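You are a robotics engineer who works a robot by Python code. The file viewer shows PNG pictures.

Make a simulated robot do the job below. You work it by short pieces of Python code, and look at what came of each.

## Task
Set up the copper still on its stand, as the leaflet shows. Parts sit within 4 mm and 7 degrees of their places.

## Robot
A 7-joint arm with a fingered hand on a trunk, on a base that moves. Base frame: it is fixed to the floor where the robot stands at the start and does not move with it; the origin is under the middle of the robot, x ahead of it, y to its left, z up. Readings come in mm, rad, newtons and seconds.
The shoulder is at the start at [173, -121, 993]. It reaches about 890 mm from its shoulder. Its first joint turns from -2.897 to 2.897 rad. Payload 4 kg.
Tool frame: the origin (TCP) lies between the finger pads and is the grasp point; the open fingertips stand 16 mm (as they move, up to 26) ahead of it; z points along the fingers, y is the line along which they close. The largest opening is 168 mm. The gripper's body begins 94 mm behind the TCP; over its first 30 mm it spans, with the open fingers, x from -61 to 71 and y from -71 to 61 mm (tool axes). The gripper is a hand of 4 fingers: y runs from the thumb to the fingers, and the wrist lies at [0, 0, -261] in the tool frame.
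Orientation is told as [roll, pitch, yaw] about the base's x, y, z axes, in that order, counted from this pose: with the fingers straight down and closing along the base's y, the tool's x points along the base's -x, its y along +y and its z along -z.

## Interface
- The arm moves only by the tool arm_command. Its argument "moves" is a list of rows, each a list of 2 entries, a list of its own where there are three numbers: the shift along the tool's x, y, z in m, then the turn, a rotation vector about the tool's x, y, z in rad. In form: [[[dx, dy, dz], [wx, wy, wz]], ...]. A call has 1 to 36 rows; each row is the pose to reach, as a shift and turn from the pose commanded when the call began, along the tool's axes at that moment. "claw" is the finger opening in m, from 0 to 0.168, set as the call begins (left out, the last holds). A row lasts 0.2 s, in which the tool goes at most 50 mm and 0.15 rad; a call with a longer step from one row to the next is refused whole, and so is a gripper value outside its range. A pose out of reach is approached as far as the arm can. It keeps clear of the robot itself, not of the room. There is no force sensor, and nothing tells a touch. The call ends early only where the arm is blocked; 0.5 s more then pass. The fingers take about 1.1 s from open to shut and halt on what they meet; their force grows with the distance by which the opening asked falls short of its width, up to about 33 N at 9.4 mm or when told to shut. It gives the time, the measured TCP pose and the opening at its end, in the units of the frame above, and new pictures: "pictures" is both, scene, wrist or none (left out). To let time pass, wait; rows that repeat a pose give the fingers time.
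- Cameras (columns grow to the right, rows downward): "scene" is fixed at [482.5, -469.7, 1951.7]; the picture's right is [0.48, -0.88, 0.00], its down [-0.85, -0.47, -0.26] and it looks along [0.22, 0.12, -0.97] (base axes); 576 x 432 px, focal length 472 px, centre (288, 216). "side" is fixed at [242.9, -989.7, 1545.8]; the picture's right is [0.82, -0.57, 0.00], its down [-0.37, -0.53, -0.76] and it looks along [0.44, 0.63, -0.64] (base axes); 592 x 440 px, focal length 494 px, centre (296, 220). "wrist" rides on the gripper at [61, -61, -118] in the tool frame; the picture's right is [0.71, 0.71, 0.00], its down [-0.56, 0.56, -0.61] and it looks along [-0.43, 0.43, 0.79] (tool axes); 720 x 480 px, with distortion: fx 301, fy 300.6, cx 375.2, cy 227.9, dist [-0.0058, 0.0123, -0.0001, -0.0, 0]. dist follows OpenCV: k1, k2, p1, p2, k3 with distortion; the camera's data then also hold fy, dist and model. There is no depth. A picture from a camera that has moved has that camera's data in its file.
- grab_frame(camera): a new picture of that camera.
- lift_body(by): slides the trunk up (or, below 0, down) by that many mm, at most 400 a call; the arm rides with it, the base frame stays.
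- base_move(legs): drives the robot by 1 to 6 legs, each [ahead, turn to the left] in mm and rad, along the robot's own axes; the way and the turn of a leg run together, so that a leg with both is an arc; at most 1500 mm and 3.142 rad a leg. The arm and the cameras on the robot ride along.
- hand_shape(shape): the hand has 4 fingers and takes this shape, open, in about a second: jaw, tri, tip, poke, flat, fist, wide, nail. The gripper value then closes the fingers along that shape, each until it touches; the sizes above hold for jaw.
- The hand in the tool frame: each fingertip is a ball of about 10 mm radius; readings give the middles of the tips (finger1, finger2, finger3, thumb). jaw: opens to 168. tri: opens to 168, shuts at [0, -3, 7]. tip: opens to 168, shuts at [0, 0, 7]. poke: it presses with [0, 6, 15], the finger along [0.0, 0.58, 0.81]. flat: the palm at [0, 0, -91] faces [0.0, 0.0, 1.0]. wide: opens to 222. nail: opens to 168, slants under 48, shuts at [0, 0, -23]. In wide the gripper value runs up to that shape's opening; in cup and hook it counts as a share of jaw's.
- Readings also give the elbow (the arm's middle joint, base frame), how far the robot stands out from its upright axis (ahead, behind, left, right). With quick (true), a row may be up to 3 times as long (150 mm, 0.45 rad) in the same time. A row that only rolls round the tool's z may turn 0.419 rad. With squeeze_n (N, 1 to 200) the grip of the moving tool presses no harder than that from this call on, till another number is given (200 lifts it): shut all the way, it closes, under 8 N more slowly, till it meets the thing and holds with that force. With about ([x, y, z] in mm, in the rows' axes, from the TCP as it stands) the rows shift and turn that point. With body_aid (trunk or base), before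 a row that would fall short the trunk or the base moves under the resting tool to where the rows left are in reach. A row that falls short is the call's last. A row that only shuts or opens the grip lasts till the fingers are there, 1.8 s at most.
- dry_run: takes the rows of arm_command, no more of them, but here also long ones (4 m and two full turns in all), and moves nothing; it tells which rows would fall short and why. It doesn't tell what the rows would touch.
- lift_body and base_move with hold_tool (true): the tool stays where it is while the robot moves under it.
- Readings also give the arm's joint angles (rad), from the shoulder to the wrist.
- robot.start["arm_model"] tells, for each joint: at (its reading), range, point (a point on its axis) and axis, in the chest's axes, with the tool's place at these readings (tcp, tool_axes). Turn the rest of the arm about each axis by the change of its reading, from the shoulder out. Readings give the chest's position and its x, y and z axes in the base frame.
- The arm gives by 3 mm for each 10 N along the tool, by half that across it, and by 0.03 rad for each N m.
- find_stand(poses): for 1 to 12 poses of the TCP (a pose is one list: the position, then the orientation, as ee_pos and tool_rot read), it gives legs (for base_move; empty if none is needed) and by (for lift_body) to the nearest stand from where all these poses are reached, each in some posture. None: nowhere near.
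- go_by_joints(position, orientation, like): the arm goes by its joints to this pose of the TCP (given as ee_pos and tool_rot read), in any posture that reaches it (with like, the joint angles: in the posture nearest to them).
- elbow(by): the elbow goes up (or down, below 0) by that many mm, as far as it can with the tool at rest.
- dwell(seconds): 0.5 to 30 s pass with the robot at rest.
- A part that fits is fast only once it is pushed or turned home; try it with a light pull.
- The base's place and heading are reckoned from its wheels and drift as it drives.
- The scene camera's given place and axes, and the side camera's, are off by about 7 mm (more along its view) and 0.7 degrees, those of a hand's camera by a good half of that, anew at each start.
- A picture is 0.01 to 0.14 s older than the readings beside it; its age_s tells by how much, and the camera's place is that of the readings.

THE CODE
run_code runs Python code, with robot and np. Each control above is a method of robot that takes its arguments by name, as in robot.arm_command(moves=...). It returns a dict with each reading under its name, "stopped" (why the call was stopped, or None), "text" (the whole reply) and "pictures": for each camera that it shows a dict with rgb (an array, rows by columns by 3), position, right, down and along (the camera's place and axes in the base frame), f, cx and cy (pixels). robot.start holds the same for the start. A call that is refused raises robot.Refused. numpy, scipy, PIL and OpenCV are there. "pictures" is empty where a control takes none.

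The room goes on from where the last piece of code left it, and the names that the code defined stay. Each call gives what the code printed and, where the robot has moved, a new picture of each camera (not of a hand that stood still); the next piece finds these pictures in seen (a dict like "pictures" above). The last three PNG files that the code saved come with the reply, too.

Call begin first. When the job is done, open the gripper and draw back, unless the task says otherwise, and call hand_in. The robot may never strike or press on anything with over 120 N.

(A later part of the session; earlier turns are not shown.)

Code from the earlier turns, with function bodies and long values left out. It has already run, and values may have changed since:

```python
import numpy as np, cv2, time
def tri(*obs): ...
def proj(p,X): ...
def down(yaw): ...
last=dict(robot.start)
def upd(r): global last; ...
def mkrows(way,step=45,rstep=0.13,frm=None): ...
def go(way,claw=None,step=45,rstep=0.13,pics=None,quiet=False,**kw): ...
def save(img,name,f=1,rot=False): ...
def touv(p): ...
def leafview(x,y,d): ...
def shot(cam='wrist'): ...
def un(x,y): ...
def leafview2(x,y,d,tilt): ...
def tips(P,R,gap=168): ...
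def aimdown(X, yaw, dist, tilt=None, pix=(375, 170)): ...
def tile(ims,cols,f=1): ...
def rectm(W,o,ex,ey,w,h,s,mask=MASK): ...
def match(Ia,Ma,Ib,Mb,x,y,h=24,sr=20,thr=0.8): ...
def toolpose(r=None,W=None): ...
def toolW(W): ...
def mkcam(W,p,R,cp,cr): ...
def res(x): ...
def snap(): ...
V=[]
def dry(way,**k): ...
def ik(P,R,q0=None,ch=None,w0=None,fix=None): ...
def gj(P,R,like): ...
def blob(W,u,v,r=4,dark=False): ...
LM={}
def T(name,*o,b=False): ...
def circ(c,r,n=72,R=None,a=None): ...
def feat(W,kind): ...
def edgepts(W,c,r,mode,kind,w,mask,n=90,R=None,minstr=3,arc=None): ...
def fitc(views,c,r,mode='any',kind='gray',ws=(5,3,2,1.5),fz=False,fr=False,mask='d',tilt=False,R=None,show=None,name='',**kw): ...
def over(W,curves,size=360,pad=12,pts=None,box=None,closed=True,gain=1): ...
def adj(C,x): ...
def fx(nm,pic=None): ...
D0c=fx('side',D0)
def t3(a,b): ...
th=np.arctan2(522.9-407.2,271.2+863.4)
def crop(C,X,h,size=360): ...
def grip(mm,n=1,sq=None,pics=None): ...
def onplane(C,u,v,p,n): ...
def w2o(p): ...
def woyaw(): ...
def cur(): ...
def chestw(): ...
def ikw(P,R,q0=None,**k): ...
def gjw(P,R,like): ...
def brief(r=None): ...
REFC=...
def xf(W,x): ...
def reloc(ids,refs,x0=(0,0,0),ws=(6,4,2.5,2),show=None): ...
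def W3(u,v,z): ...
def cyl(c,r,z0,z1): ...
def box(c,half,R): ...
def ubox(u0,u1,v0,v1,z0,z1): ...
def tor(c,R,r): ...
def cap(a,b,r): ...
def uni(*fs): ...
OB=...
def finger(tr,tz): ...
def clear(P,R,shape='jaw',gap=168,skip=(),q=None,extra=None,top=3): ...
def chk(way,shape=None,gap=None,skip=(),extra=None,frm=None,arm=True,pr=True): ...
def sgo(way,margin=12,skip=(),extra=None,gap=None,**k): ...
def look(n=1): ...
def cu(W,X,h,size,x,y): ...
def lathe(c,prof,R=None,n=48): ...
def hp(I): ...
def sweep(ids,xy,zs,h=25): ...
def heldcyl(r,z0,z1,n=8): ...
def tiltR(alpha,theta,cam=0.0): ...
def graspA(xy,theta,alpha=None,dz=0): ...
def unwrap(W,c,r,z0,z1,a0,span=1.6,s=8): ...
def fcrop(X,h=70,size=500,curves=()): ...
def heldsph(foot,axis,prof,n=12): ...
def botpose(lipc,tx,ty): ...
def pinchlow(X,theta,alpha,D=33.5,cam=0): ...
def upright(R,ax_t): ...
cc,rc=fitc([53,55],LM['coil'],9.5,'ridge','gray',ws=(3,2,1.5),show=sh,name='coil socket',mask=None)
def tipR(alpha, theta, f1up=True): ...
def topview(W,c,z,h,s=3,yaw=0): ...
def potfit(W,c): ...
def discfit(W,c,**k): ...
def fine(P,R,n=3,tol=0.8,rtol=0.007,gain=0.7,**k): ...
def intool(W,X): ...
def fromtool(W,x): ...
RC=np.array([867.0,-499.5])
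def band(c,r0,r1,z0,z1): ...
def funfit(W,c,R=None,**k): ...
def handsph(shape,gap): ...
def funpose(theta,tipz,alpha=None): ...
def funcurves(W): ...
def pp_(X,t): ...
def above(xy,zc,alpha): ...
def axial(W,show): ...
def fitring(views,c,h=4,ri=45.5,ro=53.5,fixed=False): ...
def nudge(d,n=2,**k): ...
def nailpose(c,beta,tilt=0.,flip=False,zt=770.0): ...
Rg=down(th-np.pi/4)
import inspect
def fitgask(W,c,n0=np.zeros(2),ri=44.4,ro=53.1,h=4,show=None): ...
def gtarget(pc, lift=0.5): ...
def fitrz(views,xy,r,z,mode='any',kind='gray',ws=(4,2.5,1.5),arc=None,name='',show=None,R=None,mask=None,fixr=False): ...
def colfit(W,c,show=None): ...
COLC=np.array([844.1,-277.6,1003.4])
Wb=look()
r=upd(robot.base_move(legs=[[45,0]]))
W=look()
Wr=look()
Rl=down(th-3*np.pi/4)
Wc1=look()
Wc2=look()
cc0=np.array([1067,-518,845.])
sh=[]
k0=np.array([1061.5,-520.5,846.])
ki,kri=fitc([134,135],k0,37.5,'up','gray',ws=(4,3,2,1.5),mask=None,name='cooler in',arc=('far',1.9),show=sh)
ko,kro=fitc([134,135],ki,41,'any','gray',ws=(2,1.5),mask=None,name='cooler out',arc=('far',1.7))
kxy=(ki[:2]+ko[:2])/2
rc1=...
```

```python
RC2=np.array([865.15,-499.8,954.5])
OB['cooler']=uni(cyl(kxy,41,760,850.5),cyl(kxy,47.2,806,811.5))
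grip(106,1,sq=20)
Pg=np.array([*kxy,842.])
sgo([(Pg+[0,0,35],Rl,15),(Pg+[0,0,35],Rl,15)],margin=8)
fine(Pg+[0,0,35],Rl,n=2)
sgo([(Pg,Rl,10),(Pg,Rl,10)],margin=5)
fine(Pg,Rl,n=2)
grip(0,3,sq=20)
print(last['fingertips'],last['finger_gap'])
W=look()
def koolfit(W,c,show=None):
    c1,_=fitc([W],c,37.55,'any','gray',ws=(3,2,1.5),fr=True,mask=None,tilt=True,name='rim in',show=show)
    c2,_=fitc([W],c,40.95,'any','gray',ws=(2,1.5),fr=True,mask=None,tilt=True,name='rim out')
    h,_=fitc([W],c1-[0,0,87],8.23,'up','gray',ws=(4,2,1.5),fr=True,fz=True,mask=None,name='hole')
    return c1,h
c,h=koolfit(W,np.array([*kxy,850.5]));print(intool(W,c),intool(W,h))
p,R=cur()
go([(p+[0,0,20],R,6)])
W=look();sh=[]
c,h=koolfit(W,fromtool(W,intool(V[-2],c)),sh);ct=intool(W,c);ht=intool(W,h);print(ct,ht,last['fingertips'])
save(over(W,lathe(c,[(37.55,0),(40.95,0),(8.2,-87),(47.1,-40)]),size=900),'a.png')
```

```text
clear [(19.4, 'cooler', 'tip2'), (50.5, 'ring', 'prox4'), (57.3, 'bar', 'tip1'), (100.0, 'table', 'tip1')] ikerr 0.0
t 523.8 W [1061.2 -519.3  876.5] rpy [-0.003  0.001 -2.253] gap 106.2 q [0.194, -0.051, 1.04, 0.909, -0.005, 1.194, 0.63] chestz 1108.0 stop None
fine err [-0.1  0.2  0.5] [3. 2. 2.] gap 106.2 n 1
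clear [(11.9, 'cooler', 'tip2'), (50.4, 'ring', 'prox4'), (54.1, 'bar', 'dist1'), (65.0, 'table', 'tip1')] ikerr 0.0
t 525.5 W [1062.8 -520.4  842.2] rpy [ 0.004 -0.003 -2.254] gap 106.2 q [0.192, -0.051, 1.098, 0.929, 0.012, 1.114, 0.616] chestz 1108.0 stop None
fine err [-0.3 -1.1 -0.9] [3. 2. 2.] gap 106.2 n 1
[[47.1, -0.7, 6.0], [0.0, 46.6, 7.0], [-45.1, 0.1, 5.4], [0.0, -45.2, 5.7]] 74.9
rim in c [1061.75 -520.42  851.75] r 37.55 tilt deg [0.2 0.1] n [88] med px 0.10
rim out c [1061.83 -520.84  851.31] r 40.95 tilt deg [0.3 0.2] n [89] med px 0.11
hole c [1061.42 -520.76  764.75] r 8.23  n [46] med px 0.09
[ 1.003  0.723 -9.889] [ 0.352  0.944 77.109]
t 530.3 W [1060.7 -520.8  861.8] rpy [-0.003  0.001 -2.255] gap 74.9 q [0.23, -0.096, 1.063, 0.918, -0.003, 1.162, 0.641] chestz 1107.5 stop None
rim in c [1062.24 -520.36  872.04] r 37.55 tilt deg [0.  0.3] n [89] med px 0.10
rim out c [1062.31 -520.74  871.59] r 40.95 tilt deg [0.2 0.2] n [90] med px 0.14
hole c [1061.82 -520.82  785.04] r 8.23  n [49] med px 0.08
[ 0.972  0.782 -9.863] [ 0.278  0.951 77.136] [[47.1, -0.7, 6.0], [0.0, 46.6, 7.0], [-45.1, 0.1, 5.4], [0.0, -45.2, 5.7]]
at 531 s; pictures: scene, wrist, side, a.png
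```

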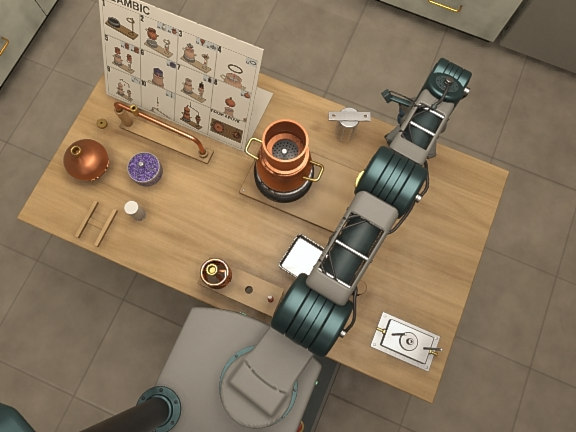

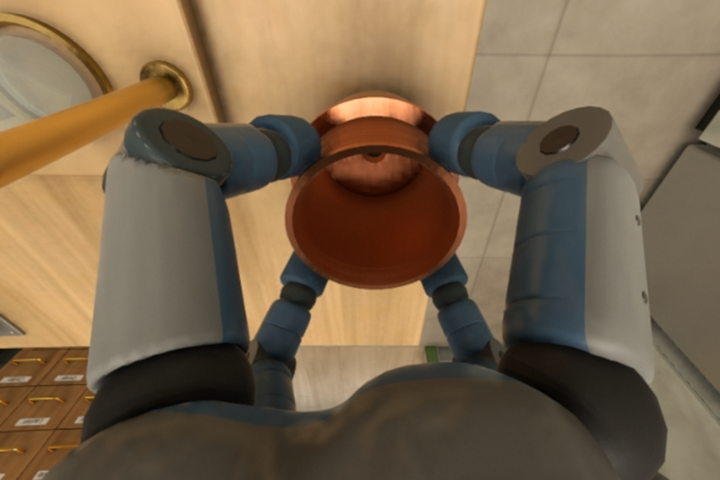

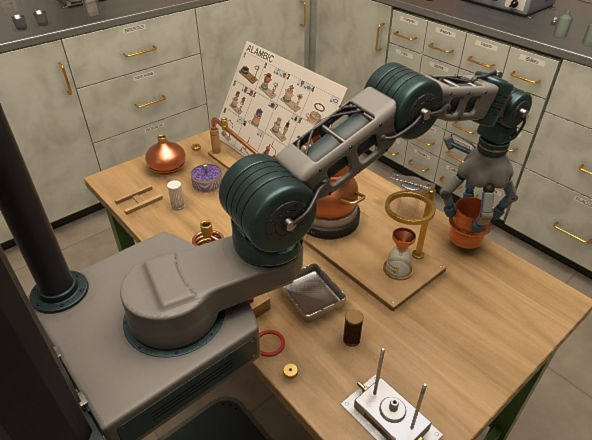

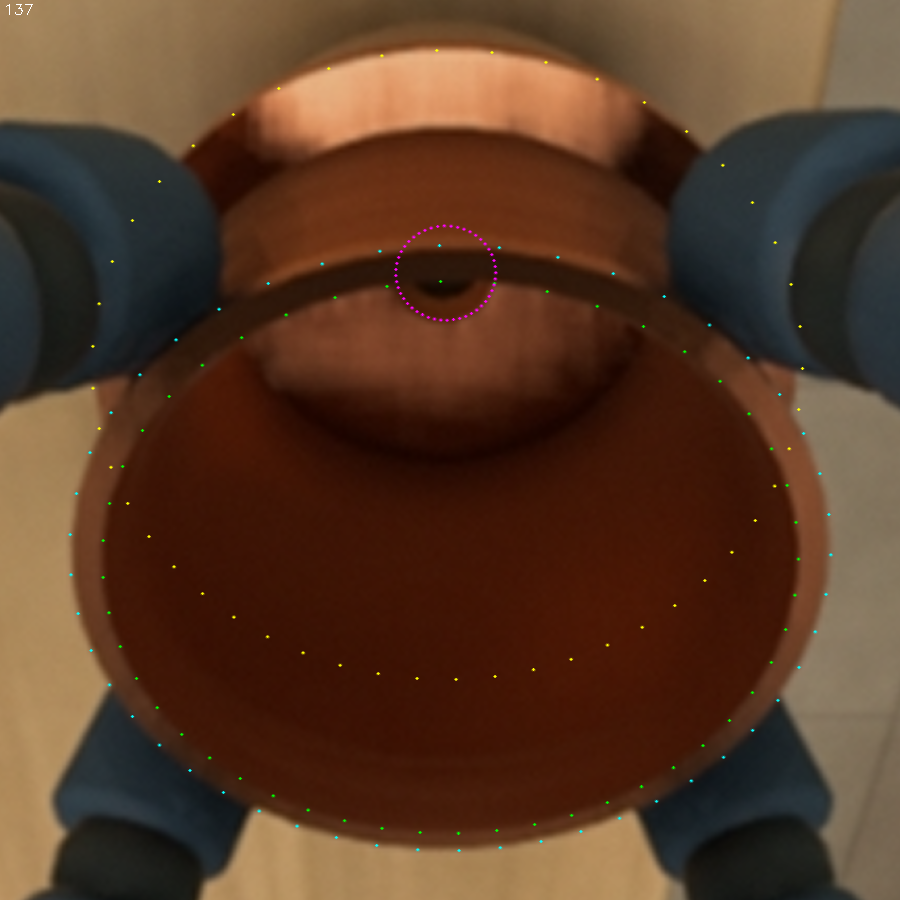

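```python
OB.pop('cooler',None)
kt=np.array([0.6,0.8,-9.5])
KS=heldsph(kt,np.array([0,0,1.]),[(41,0),(39,20),(47.2,40),(47.2,44),(39,60),(39,75),(39,90)],n=20)
p,R=cur()
Pa=RC2+[0,0,90+28]-Rl@kt
way=[(np.array([1055,-520,960]),Rl,25),(np.array([1020,-516,Pa[2]]),Rl,25),(Pa,Rl,25),(Pa,Rl,25)]
sgo(way,extra=KS,skip=('table',))
W=look()
c,h=koolfit(W,fromtool(W,kt));print(intool(W,c),intool(W,h))
save(over(W,lathe(RC2,[(43,0),(48,0),(49.7,-1),(49.7,-9.5)])+lathe(c,[(47.1,-40)]),size=900,pad=30),'a.png')
C=fx('side');u=proj(C,c-[0,0,80])[0]
save(np.hstack([over(C,[],size=700,box=(*u,45)),over(C,lathe(c,[(41,0),(47.1,-40),(47.1,-44),(39,-90)])+lathe(RC2,[(49.7,0)]),size=700,box=(*u,45))]),'b.png')
```

```text
clear [(16.6, 'ring', 'held'), (57.7, 'bar', 'held'), (61.8, 'board', 'held'), (99.5, 'funnel', 'held')] ikerr 0.0
t 534.5 W [ 863.5 -498.9 1062. ] rpy [-0.002  0.002 -2.253] gap 75.1 q [0.182, -0.061, 0.017, 1.841, -0.005, 1.283, 0.653] chestz 1108.2 stop None
rim in c [ 865.3  -499.18 1071.6 ] r 37.55 tilt deg [0.2 0.2] n [89] med px 0.09
rim out c [ 865.55 -499.53 1071.14] r 40.95 tilt deg [0.1 0.3] n [87] med px 0.17
hole c [ 865.05 -499.52  984.6 ] r 8.23  n [48] med px 0.06
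[  0.953   0.705 -10.021] [ 0.422  0.981 76.978]
at 535 s; pictures: scene, wrist, side, a.png, b.png
```

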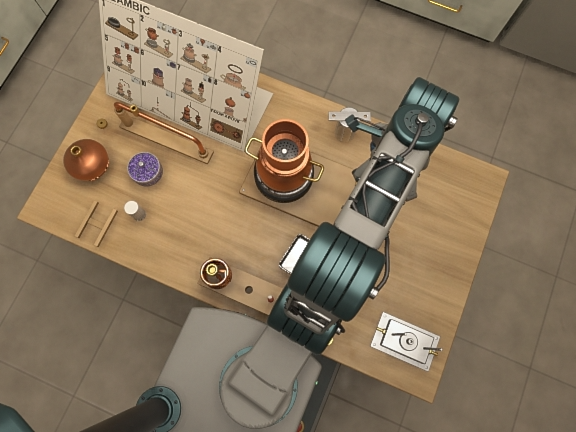

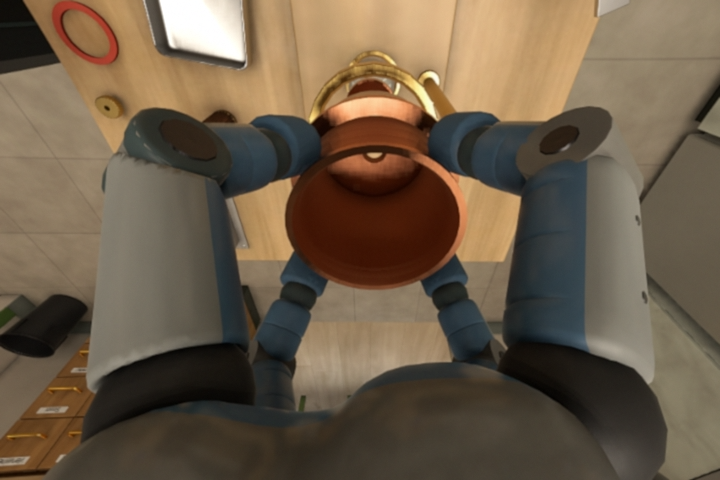

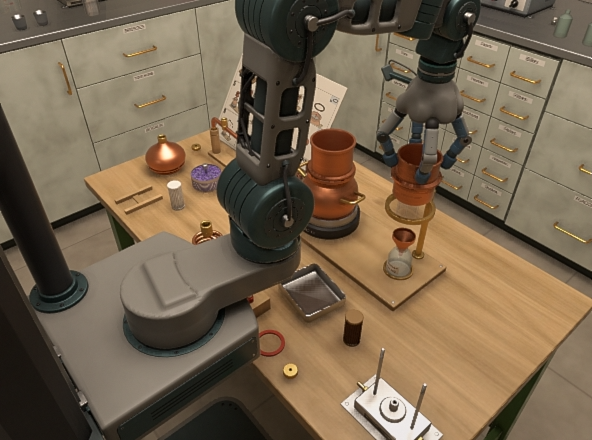

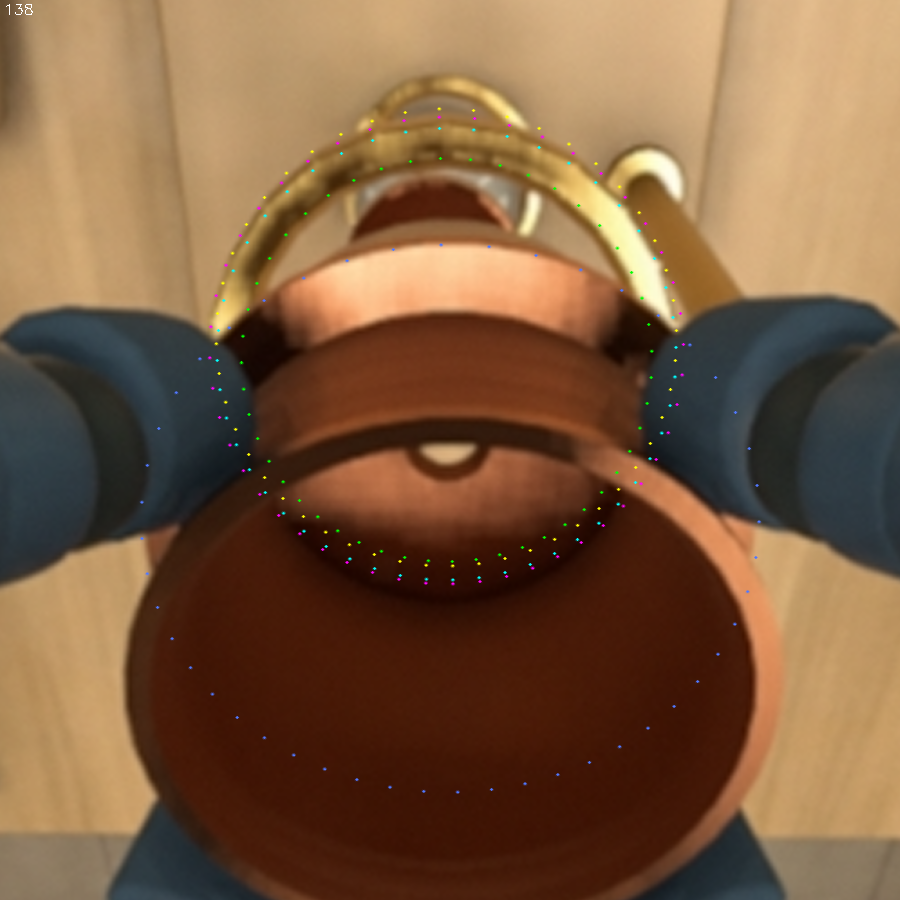

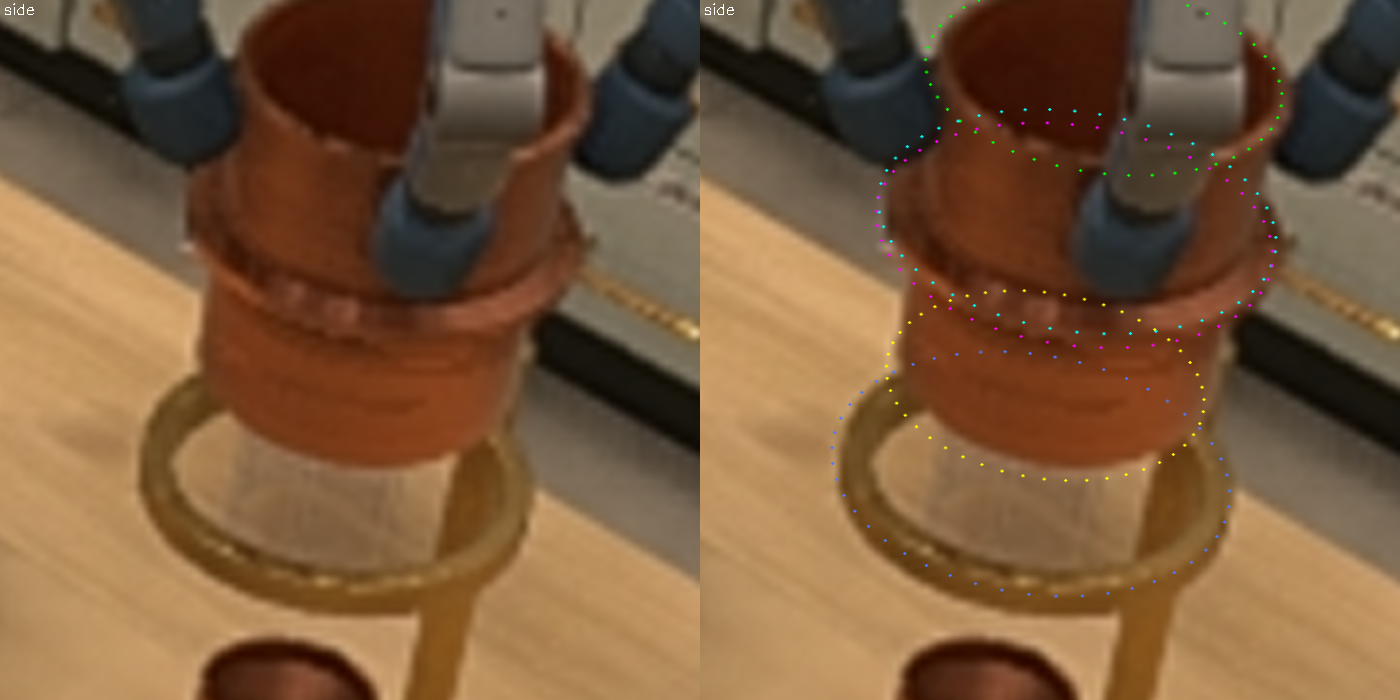

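```python
Pf=RC2+[0,0,44]-Rl@kt
go([(Pf+[0,0,50],Rl,8),(Pf+[0,0,50],Rl,8)])
fine(Pf+[0,0,50],Rl,n=2)
go([(Pf+[0,0,36],Rl,3),(Pf+[0,0,36],Rl,3)])
print(cur()[0]-Pf-[0,0,36])
e=cur()[0]-Pf-[0,0,36]
if e[2]<1.5:
    go([(Pf+[0,0,3],Rl,4),(Pf+[0,0,3],Rl,4)])
    print(cur()[0]-Pf)
W=look()
c,h=koolfit(W,fromtool(W,kt));print(intool(W,c),intool(W,h))
save(over(W,lathe(RC2,[(49.7,-1),(49.7,-9.5)])+lathe(c,[(47.1,-40)]),size=900,pad=30),'a.png')
```

```text
t 536.6 W [ 864.4 -499.9 1040.9] rpy [ 0.005 -0.004 -2.262] gap 75.1 q [0.176, -0.065, 0.035, 1.899, 0.017, 1.208, 0.649] chestz 1108.2 stop None
fine err [0.3 0.4 0.4] [ 2.  2. -0.] gap 74.5 n 1
t 539.3 W [ 863.7 -500.6 1024.3] rpy [-0.003  0.    -2.254] gap 74.5 q [0.183, -0.059, 0.052, 1.936, -0.003, 1.155, 0.649] chestz 1108.2 stop None
[-0.41  -0.818 -0.664]
t 541.9 W [ 863.4 -499.   991.9] rpy [ 0.005  0.    -2.253] gap 74.5 q [0.178, -0.061, 0.091, 2.009, 0.003, 1.038, 0.648] chestz 1108.2 stop None
[-0.736  0.747  2.925]
rim in c [ 864.92 -499.24 1002.34] r 37.55 tilt deg [-0.2 -0.1] n [90] med px 0.08
rim out c [ 865.12 -499.59 1001.99] r 40.95 tilt deg [-0.1 -0. ] n [88] med px 0.13
hole c [ 864.98 -500.13  915.34] r 8.23  n [49] med px 0.09
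[ 0.816  0.599 -9.953] [ 0.096  0.895 77.048]
at 543 s; pictures: scene, wrist, side, a.png
```

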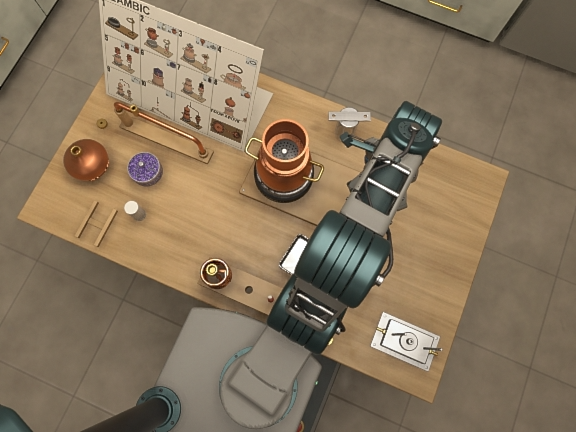

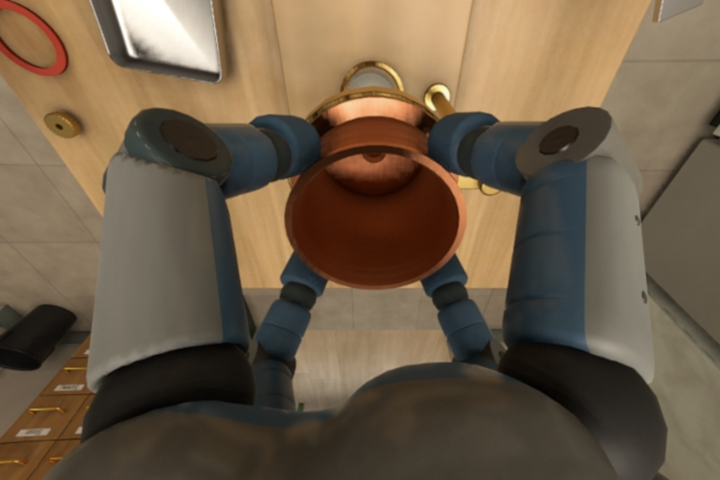

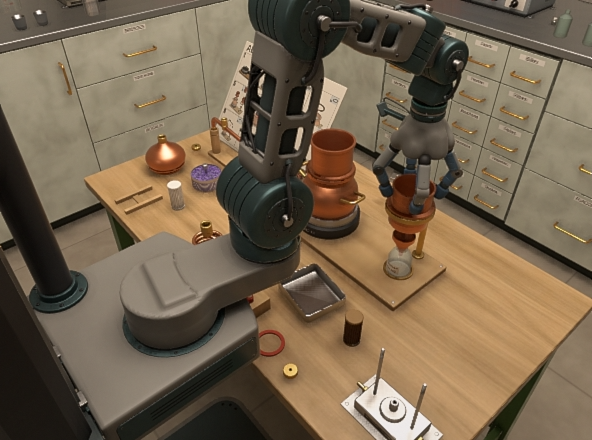

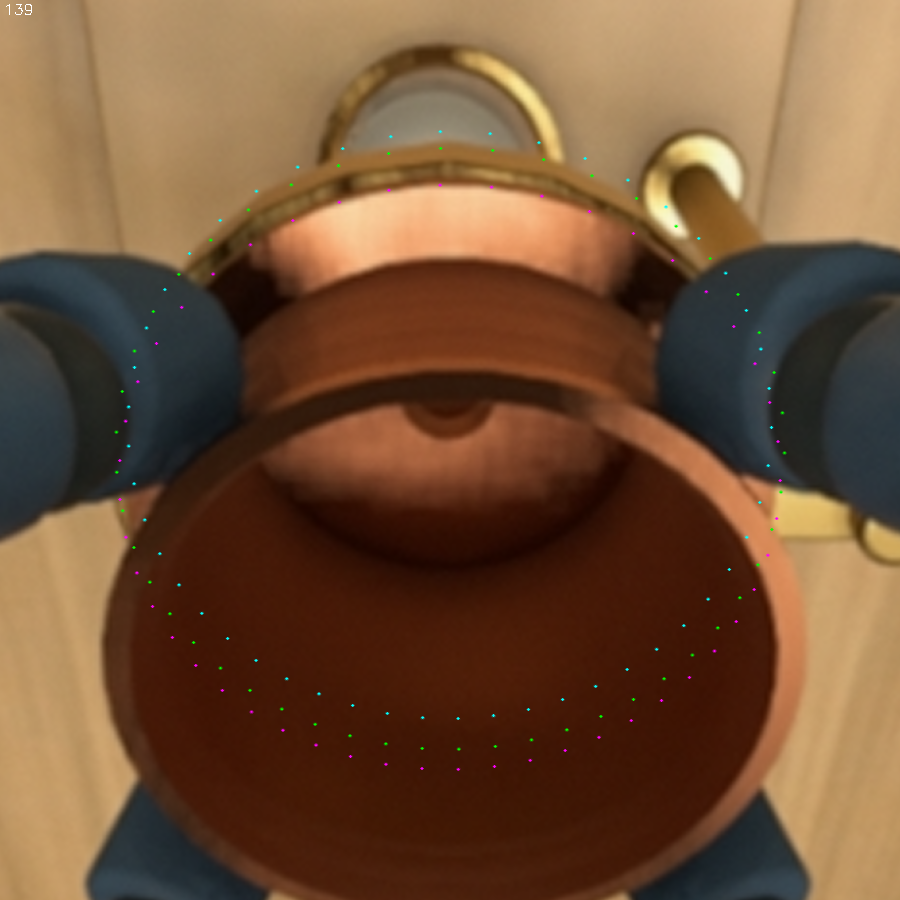

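```python
def touchdown(step=1.5,n=5,need=2):
    # step down until the TCP no longer follows
    z0=cur()[0][2];lag=0
    for i in range(n):
        nudge([0,0,-step],2);z=cur()[0][2];lag=(i+1)*step-(z0-z);print(' step',i,'z',round(z,2),'lag',round(lag,2))
        if lag>need: break
    return lag
lag=touchdown(1.5,5,2)
if lag>2:
    nudge([0,0,lag-0.7],2)
    grip(104,3)
    p,R=cur();go([(p+[0,0,45],R,15)])
W=look()
c,h=koolfit(W,np.array([*RC2[:2],998.5]))
C=fx('side');u=proj(C,c-[0,0,70])[0]
save(np.hstack([over(W,lathe(RC2,[(48,0)])+lathe(c,[(47.1,-40)]),size=700,pad=30),over(C,[],size=700,box=(*u,45))]),'b.png')
```

```text
step 0 z 991.3 lag 0.88
 step 1 z 991.07 lag 2.14
t 548.3 W [ 865.3 -499.9 1034.4] rpy [ 0.009  0.004 -2.253] gap 103.7 q [0.176, -0.056, 0.035, 1.92, 0.003, 1.178, 0.646] chestz 1107.7 stop None
rim in c [ 865.23 -499.25 1001.15] r 37.55 tilt deg [0.3 0.3] n [88] med px 0.10
rim out c [ 865.4  -499.38 1000.7 ] r 40.95 tilt deg [0.2 0.3] n [88] med px 0.09
hole c [ 865.24 -499.56  914.15] r 8.23  n [90] med px 0.06
at 549 s; pictures: scene, wrist, side, b.png
```

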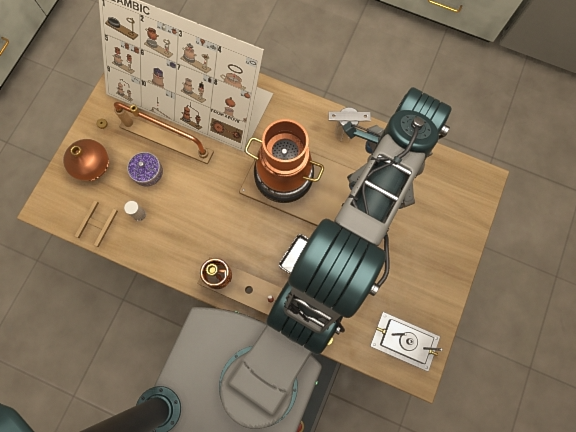

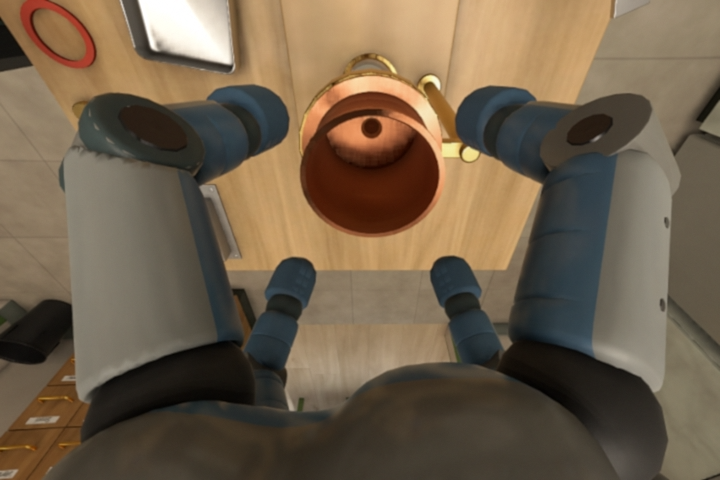

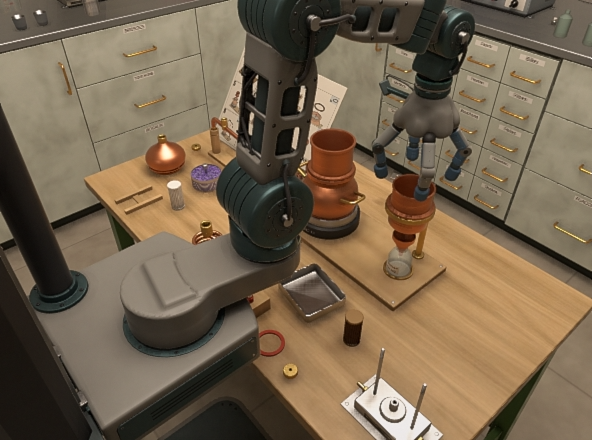

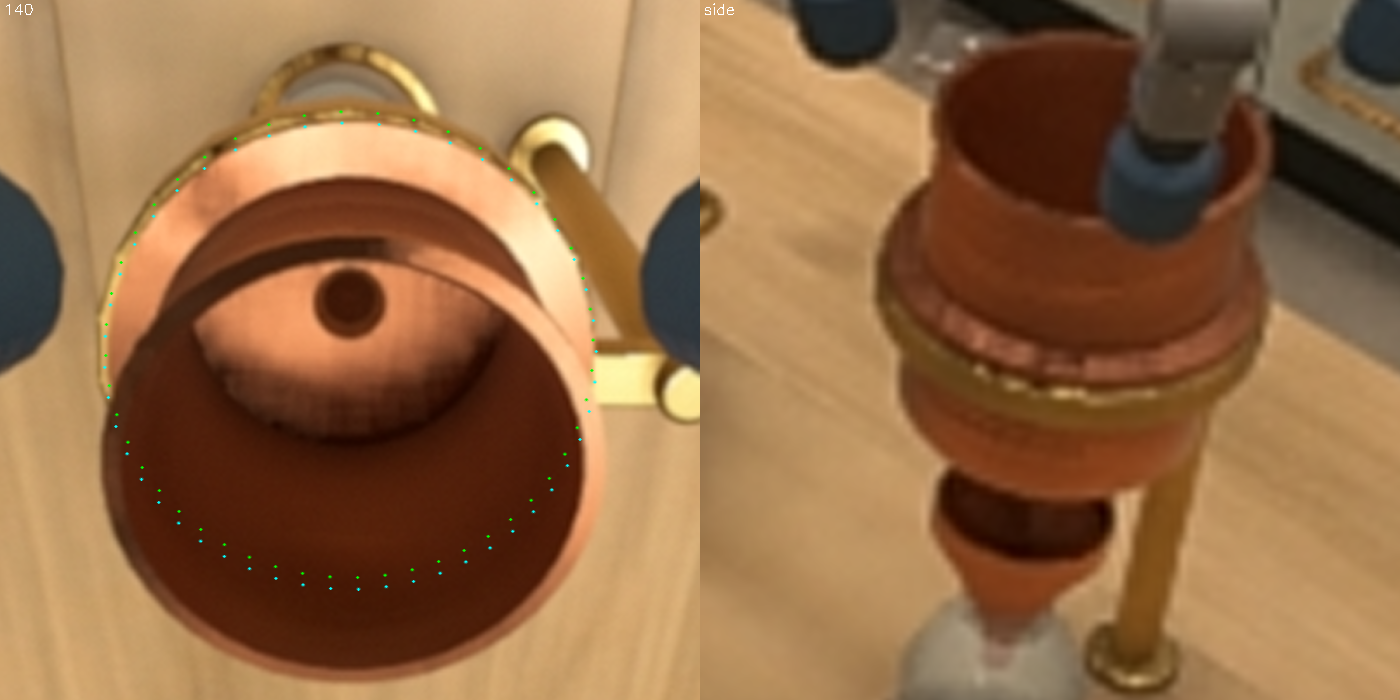

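```python
KC=np.array([865.3,-499.4,1000.9])
OB['cooler']=uni(cyl(KC,41,911,1001),cyl(KC,47.2,955,962))
for n,x in dict(basket=(679,49.5),dome=(623,192),T=(777,108),legA=(772,160),legB=(790,-61),coil=cc[:2],thermo=LM['thermo'][:2],pot=COLC[:2],cool=KC[:2]).items(): print(n,touv(np.array([*x,0])).round())
print(robot.start['arm_model'])
```

```text
basket [ 248. -248.]
dome [ 207. -101.]
T [ 352. -200.]
legA [ 352. -147.]
legB [ 347. -369.]
coil [  72. -545.]
thermo [  70. -685.]
pot [ 379. -590.]
cool [ 378. -813.]
{'at': [0.81891, -0.2248, -0.44192, 1.94552, -0.00209, 1.63799, -2.16281], 'range': [[-2.86234, 2.86234], [-2.35619, 2.35619], [-1.46608, 2.05949], [0.03491, 2.56563], [-1.46608, 1.46608], [-2.00713, 2.00713], [-3.00197, 3.00197]], 'point': [[60.0, 0.0, -159.7], [173.4, -121.2, -79.7], [173.4, -121.2, 0.1], [107.4, -76.6, 252.5], [280.3, -193.4, 302.6], [342.3, -235.1, 307.6], [342.3, -235.1, 237.6]], 'axis': [[0.0, 0.0, -1.0], [0.0, 0.0, -1.0], [0.5598, 0.8286, 0.0], [0.5598, 0.8286, 0.0], [0.0556, -0.0376, -0.9977], [0.5581, 0.8297, -0.0002], [-0.0001, -0.0001, -1.0]], 'slides': [False, False, False, False, False, False, False], 'tcp': [342.2, -235.2, 46.8], 'tool_axes': [[-1.0, 0.0, 0.0001], [0.0, 1.0, -0.0001], [-0.0001, -0.0001, -1.0]]}
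at 549 s; pictures: none, as the robot has not moved
```

```python
bk=np.array([679,49.5,817.])
p,R=cur()
grip(80,1)
way=[(np.array([p[0],p[1],1060]),Rl),(np.array([690,-380,1050]),Rl),(np.array([660,-100,1000]),Rl),(np.array([679,49.5,960]),Rl),(np.array([679,49.5,880]),Rl,30)]
print(robot.dry_run(moves=mkrows(way,45,.13))['text'])
sgo(way)
Wb1=look()
sgo([(np.array([679,49.5,870]),Rg)])
Wb2=look()
save(np.hstack([over(w,[circ(bk-[0,0,20],42)],size=750,pad=30) for w in (Wb1,Wb2)]),'a.png')
```

```text
every row is in reach
fingertips at the last pose, as now bent (base frame): [[689.0, 86.0, 874.0], [697.0, 17.0, 874.0], [628.0, 10.0, 874.0], [620.0, 78.0, 874.0]]
clear [(26.0, 'cooler', 'tip4'), (39.6, 'pipe', 'dist1'), (58.2, 'basket', 'tip1'), (64.3, 'jar2', 'tip3')] ikerr 0.0
t 554.3 W [678.8  49.1 879.9] rpy [-0.003 -0.002 -2.255] gap 79.5 q [-0.867, -0.119, 0.679, 1.557, -0.005, 0.908, 1.761] chestz 1107.3 stop None
clear [(27.5, 'pipe', 'prox2'), (50.7, 'basket', 'tip1'), (52.9, 'jar2', 'tip4'), (53.7, 'dome', 'tip1')] ikerr 0.0
t 557.7 W [679.   50.4 871. ] rpy [-0.001 -0.004 -0.681] gap 79.5 q [-0.684, -0.374, 0.724, 1.513, 0.005, 0.906, 0.25] chestz 1107.3 stop None
at 558 s; pictures: scene, wrist, side, a.png
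```

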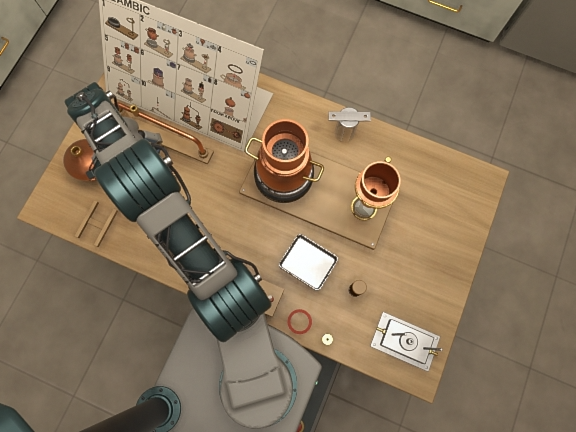

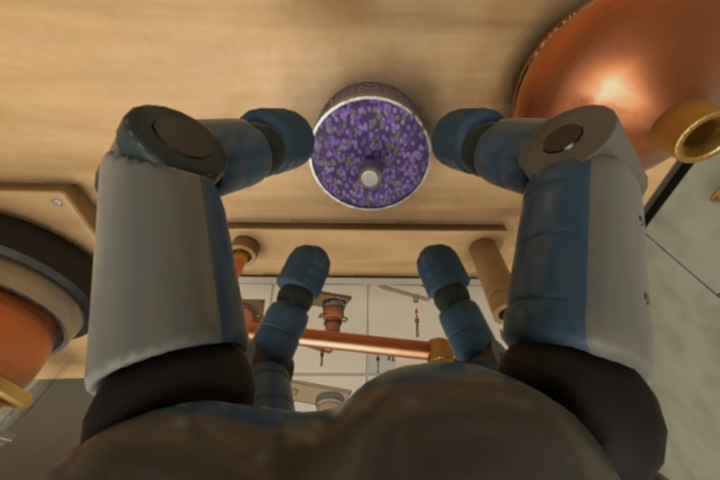

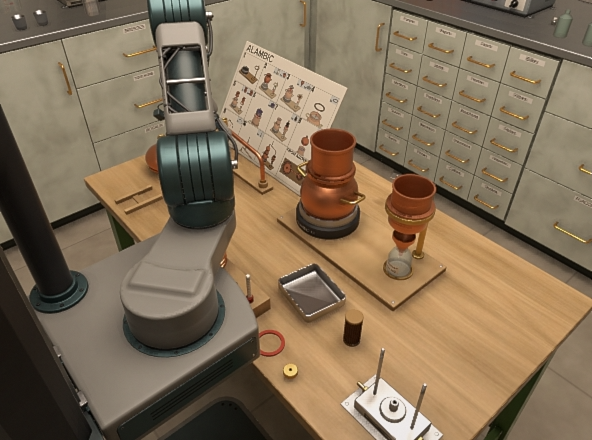

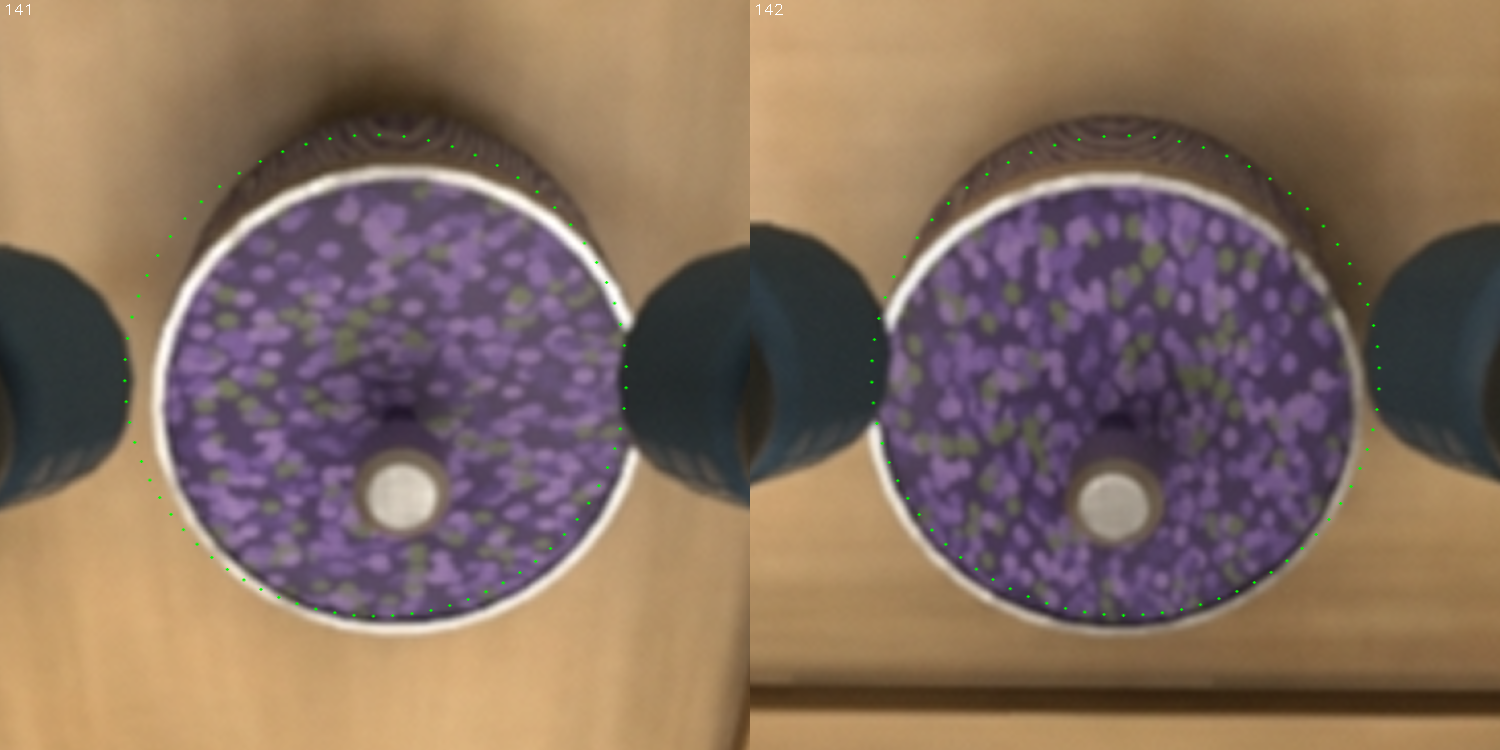

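```python
sh=[]
bc,br=fitc([141,142],np.array([682.5,48.3,802.]),39.5,'ridge','gray',ws=(5,3,2,1.5),mask=None,name='basket rim',show=sh)
# knob top by triangulation
def px(W,curves,pad,xy,size=750):
    al=np.vstack([proj(W,c) for c in curves]);lo,hi=al.min(0)-pad,al.max(0)+pad;m=(lo+hi)/2;h=(hi-lo).max()/2;k=size/(2*h);return (np.array(xy,float)/k+(m-h))
u1=px(Wb1,[circ(bk-[0,0,20],42)],30,(402,496));u2=px(Wb2,[circ(bk-[0,0,20],42)],30,(1112-750,506))
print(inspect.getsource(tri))
k0=tri([(Wb1,u1),(Wb2,u2)]);print(k0)
```

```text
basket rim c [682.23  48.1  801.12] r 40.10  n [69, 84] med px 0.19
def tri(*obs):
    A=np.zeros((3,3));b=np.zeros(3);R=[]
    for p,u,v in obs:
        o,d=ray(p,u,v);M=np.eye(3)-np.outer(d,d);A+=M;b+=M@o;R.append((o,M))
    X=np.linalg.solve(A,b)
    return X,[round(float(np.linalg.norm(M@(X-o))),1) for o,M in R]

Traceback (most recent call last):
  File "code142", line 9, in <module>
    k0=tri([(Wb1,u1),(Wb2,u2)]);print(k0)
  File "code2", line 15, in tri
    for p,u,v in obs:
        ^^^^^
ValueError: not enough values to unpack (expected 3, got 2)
at 558 s; pictures: none, as the robot has not moved
```

```python
k0,e=tri((Wb1,*u1),(Wb2,*u2));print(k0,e)
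kk,kr=fitc([141,142],k0,5,'dn','gray',ws=(2,1.5),mask=None,name='knob top',show=sh)
fitrz([141,142],bc[:2],38.5,761,'up',arc=('near',1.0),name='foot',ws=(4,3,1.5),show=sh)
fitrz([141,142],bc[:2],41,801,'dn',name='rim out',ws=(2,1.5))
save(tile([cv2.resize(s,(400,400)) for s in sh],3),'a.png')
C=D0c;u=proj(C,bc)[0]
save(np.hstack([over(C,[],size=700,box=(*u,25)),over(C,lathe(bc,[(40,0)])+lathe(kk,[(7,0)]),size=700,box=(*u,25))]),'b.png')
```

```text
[682.979  47.558 824.994] [0.5, 0.5]
knob top c [683.15  47.3  825.38] r 5.28  n [90, 69] med px 0.20
foot r 41.06 z 765.50 [15, 28] med 0.21
rim out r 40.96 z 800.96 [64, 84] med 0.19
at 558 s; pictures: a.png, b.png
```

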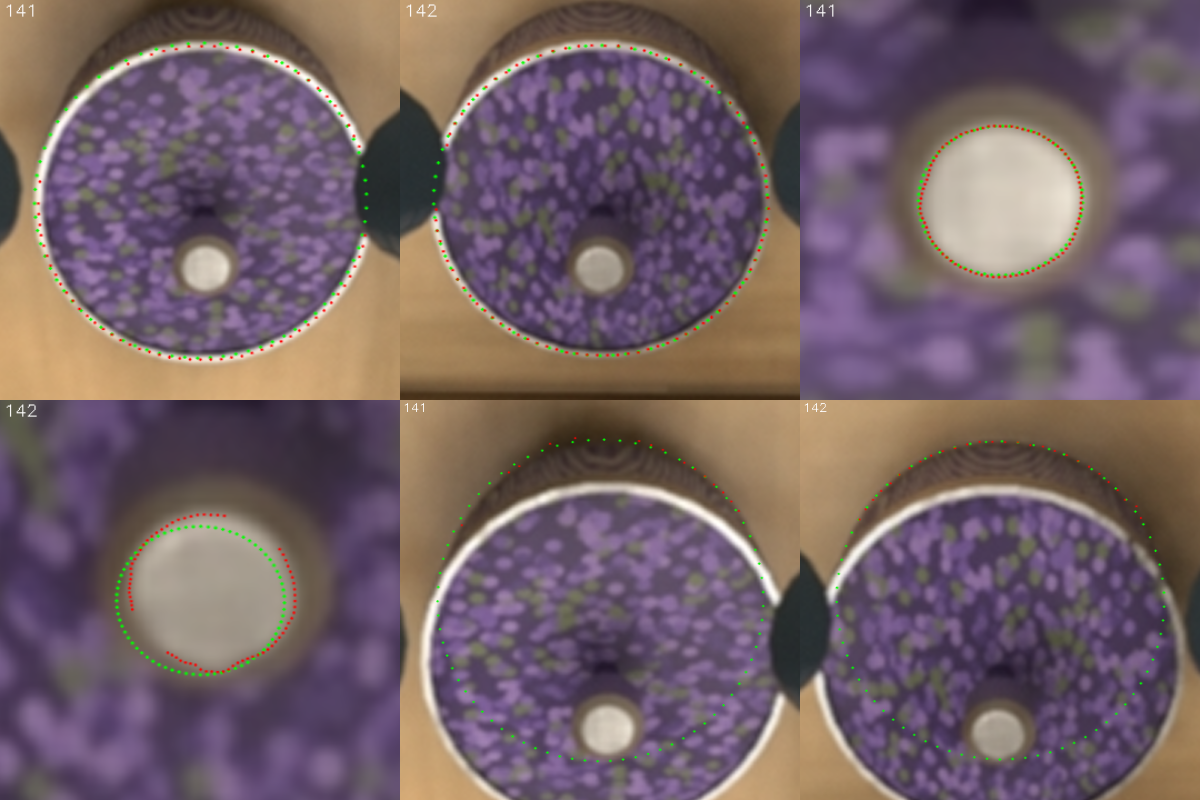

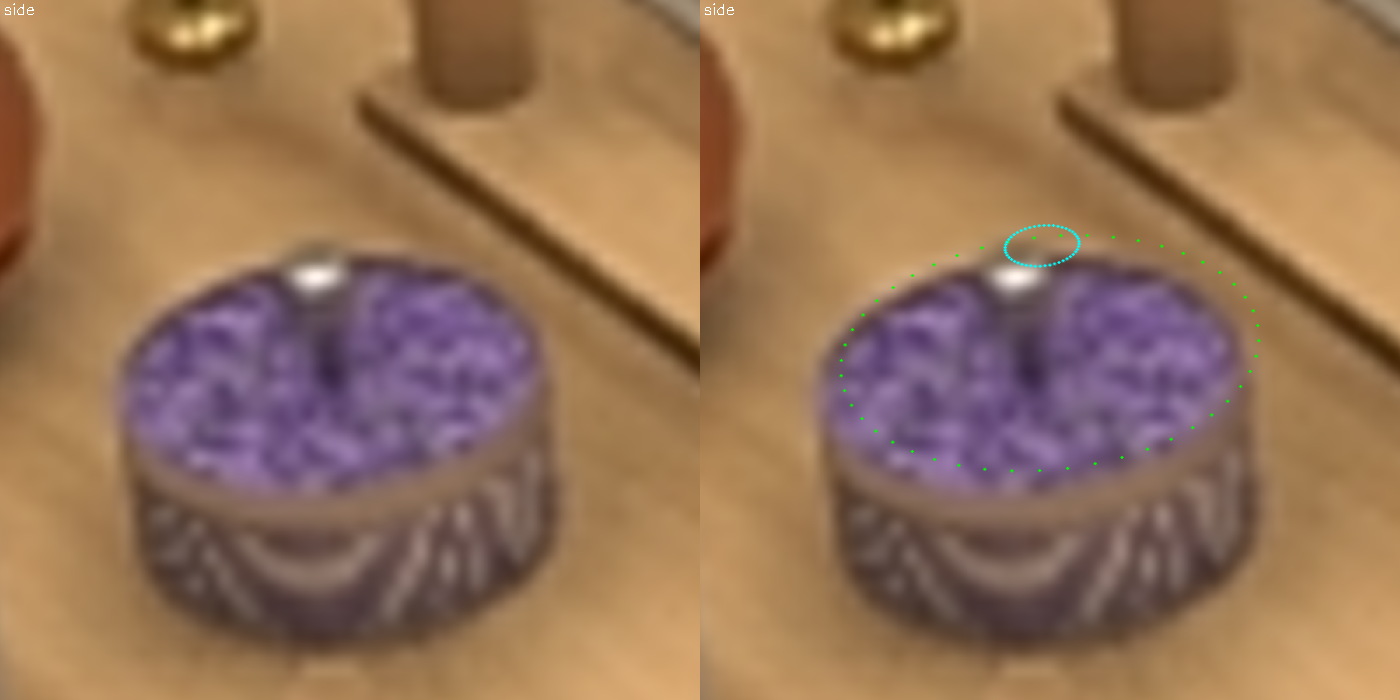

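```python
kb=np.array([682.6,48.0,825.])
OB['basket']=uni(cyl(kb,41,760,801),cyl(kb,7.3,800,825))
grip(40,1,sq=8)
Pg=kb.copy()
go([(Pg+[0,0,25],Rg,12),(Pg+[0,0,25],Rg,12)])
fine(Pg+[0,0,25],Rg,n=2)
sgo([(Pg,Rg,8),(Pg,Rg,8)],margin=4)
fine(Pg,Rg,n=2)
W=look()
def baskfit(W,c,R=None,show=None):
    k,_=fitc([W],c,5.25,'dn','gray',ws=(4,2,1.5),fr=True,fz=True,mask=None,name='knob')
    b,_=fitc([W],c-[0,0,24],40.1,'ridge','gray',ws=(5,3,2,1.5),fr=True,tilt=True,mask=None,name='rim',show=show)
    return k,b
k,b=baskfit(W,kb);print(intool(W,k),intool(W,b))
save(over(W,[circ(k,5.25),circ(b,40.1)],size=800,pad=20),'a.png')
```

```text
t 560.6 W [682.6  48.8 849.3] rpy [-0.001 -0.003 -0.683] gap 39.5 q [-0.679, -0.372, 0.77, 1.515, 0.003, 0.857, 0.246] chestz 1107.3 stop None
fine err [-1.3  0.9  0.7] [-3. -2.  0.] gap 39.5 n 1
clear [(7.5, 'basket', 'tip1'), (33.1, 'pipe', 'prox3'), (48.0, 'table', 'tip1'), (53.9, 'dome', 'dist1')] ikerr 0.0
t 562.8 W [684.   47.5 824.4] rpy [ 0.003  0.005 -0.683] gap 39.5 q [-0.675, -0.368, 0.824, 1.518, -0.005, 0.796, 0.246] chestz 1107.3 stop None
fine err [-0.1  0.4  0.8] [6. 2. 1.] gap 39.5 n 1
knob c [683.58  48.02 825.  ] r 5.25  n [84] med px 0.22
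rim c [680.45  47.33 805.83] r 40.10 tilt deg [4.2 2.9] n [37] med px 0.25
[-1.111  0.336  0.95 ] [ 0.788 -2.23  20.119]
at 564 s; pictures: scene, wrist, side, a.png
```

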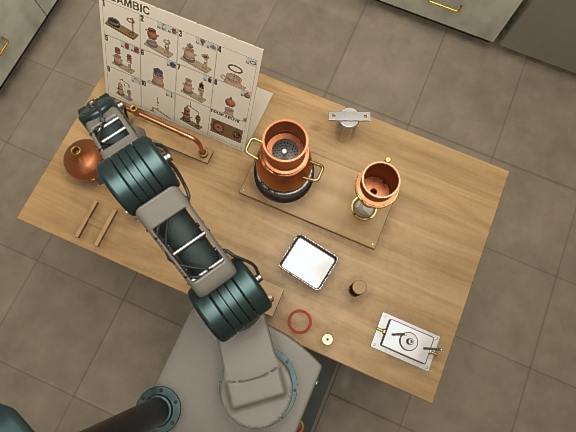

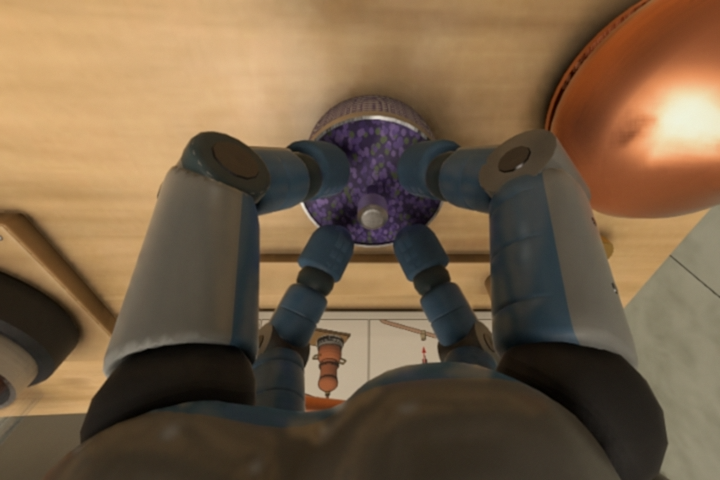

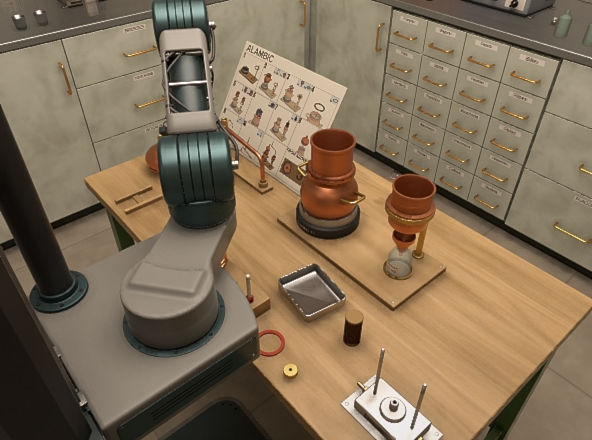

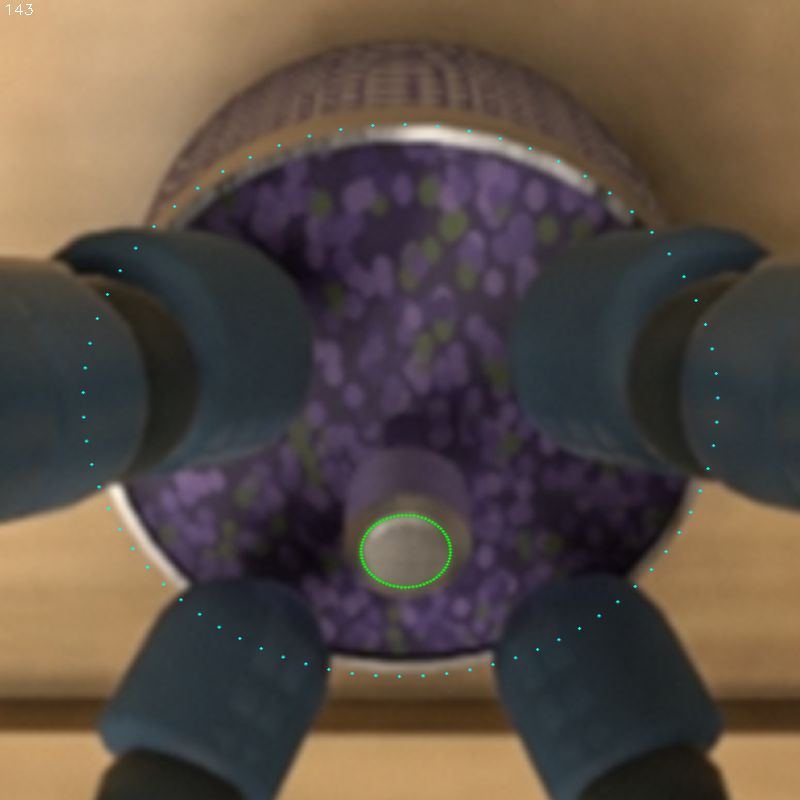

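```python
nudge([0.5,-0.2,-0.5],2)
grip(0,3,sq=8)
print(last['fingertips'],last['finger_gap'])
W0=look()
p,R=cur()
go([(p+[0,0,20],R,5)])
W=look()
print(last['fingertips'],last['finger_gap'])
o=[]
for w in (W0,W):
    k=fitc([w],fromtool(w,[0,0,0.3]),5.25,'dn','gray',ws=(5,3,2,1.5),fr=True,fz=True,mask=None,name='knob')[0]
    b=fitc([w],fromtool(w,[0,0,24.3]),40.1,'ridge','gray',ws=(4,3,2,1.5),fr=True,fz=True,mask=None,name='rim',arc=('near',.6))[0]
    print(intool(w,k),intool(w,b))
    o.append(over(w,[circ(k,5.25),circ(k-[0,0,24],40.1),circ(k-[0,0,64.5],40)],size=750,pad=10))
save(np.hstack(o),'a.png')
```

```text
[[15.0, -0.3, 6.9], [-0.1, 14.8, 7.1], [-14.0, -0.3, 7.0], [0.4, -14.4, 7.2]] 8.9
t 568.2 W [682.9  47.2 845.4] rpy [ 0.004  0.005 -0.683] gap 9.2 q [-0.674, -0.372, 0.773, 1.527, -0.005, 0.836, 0.25] chestz 1107.3 stop None
[[15.0, -0.3, 6.9], [-0.1, 14.8, 7.1], [-14.0, -0.3, 7.0], [0.4, -14.4, 7.2]] 9.2
knob c [684.77  49.13 823.96] r 5.77  n [90] med px 0.22
rim c [683.43  48.85 799.96] r 40.10  n [15] med px 0.10
[-0.626  1.547  0.302] [ 0.101  0.406 24.302]
knob c [683.51  47.75 844.66] r 5.66  n [90] med px 0.18
rim c [682.05  47.31 820.66] r 40.10  n [17] med px 0.08
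[-0.708  1.62   0.299] [ 0.021  0.318 24.301]
at 569 s; pictures: scene, wrist, side, a.png
```

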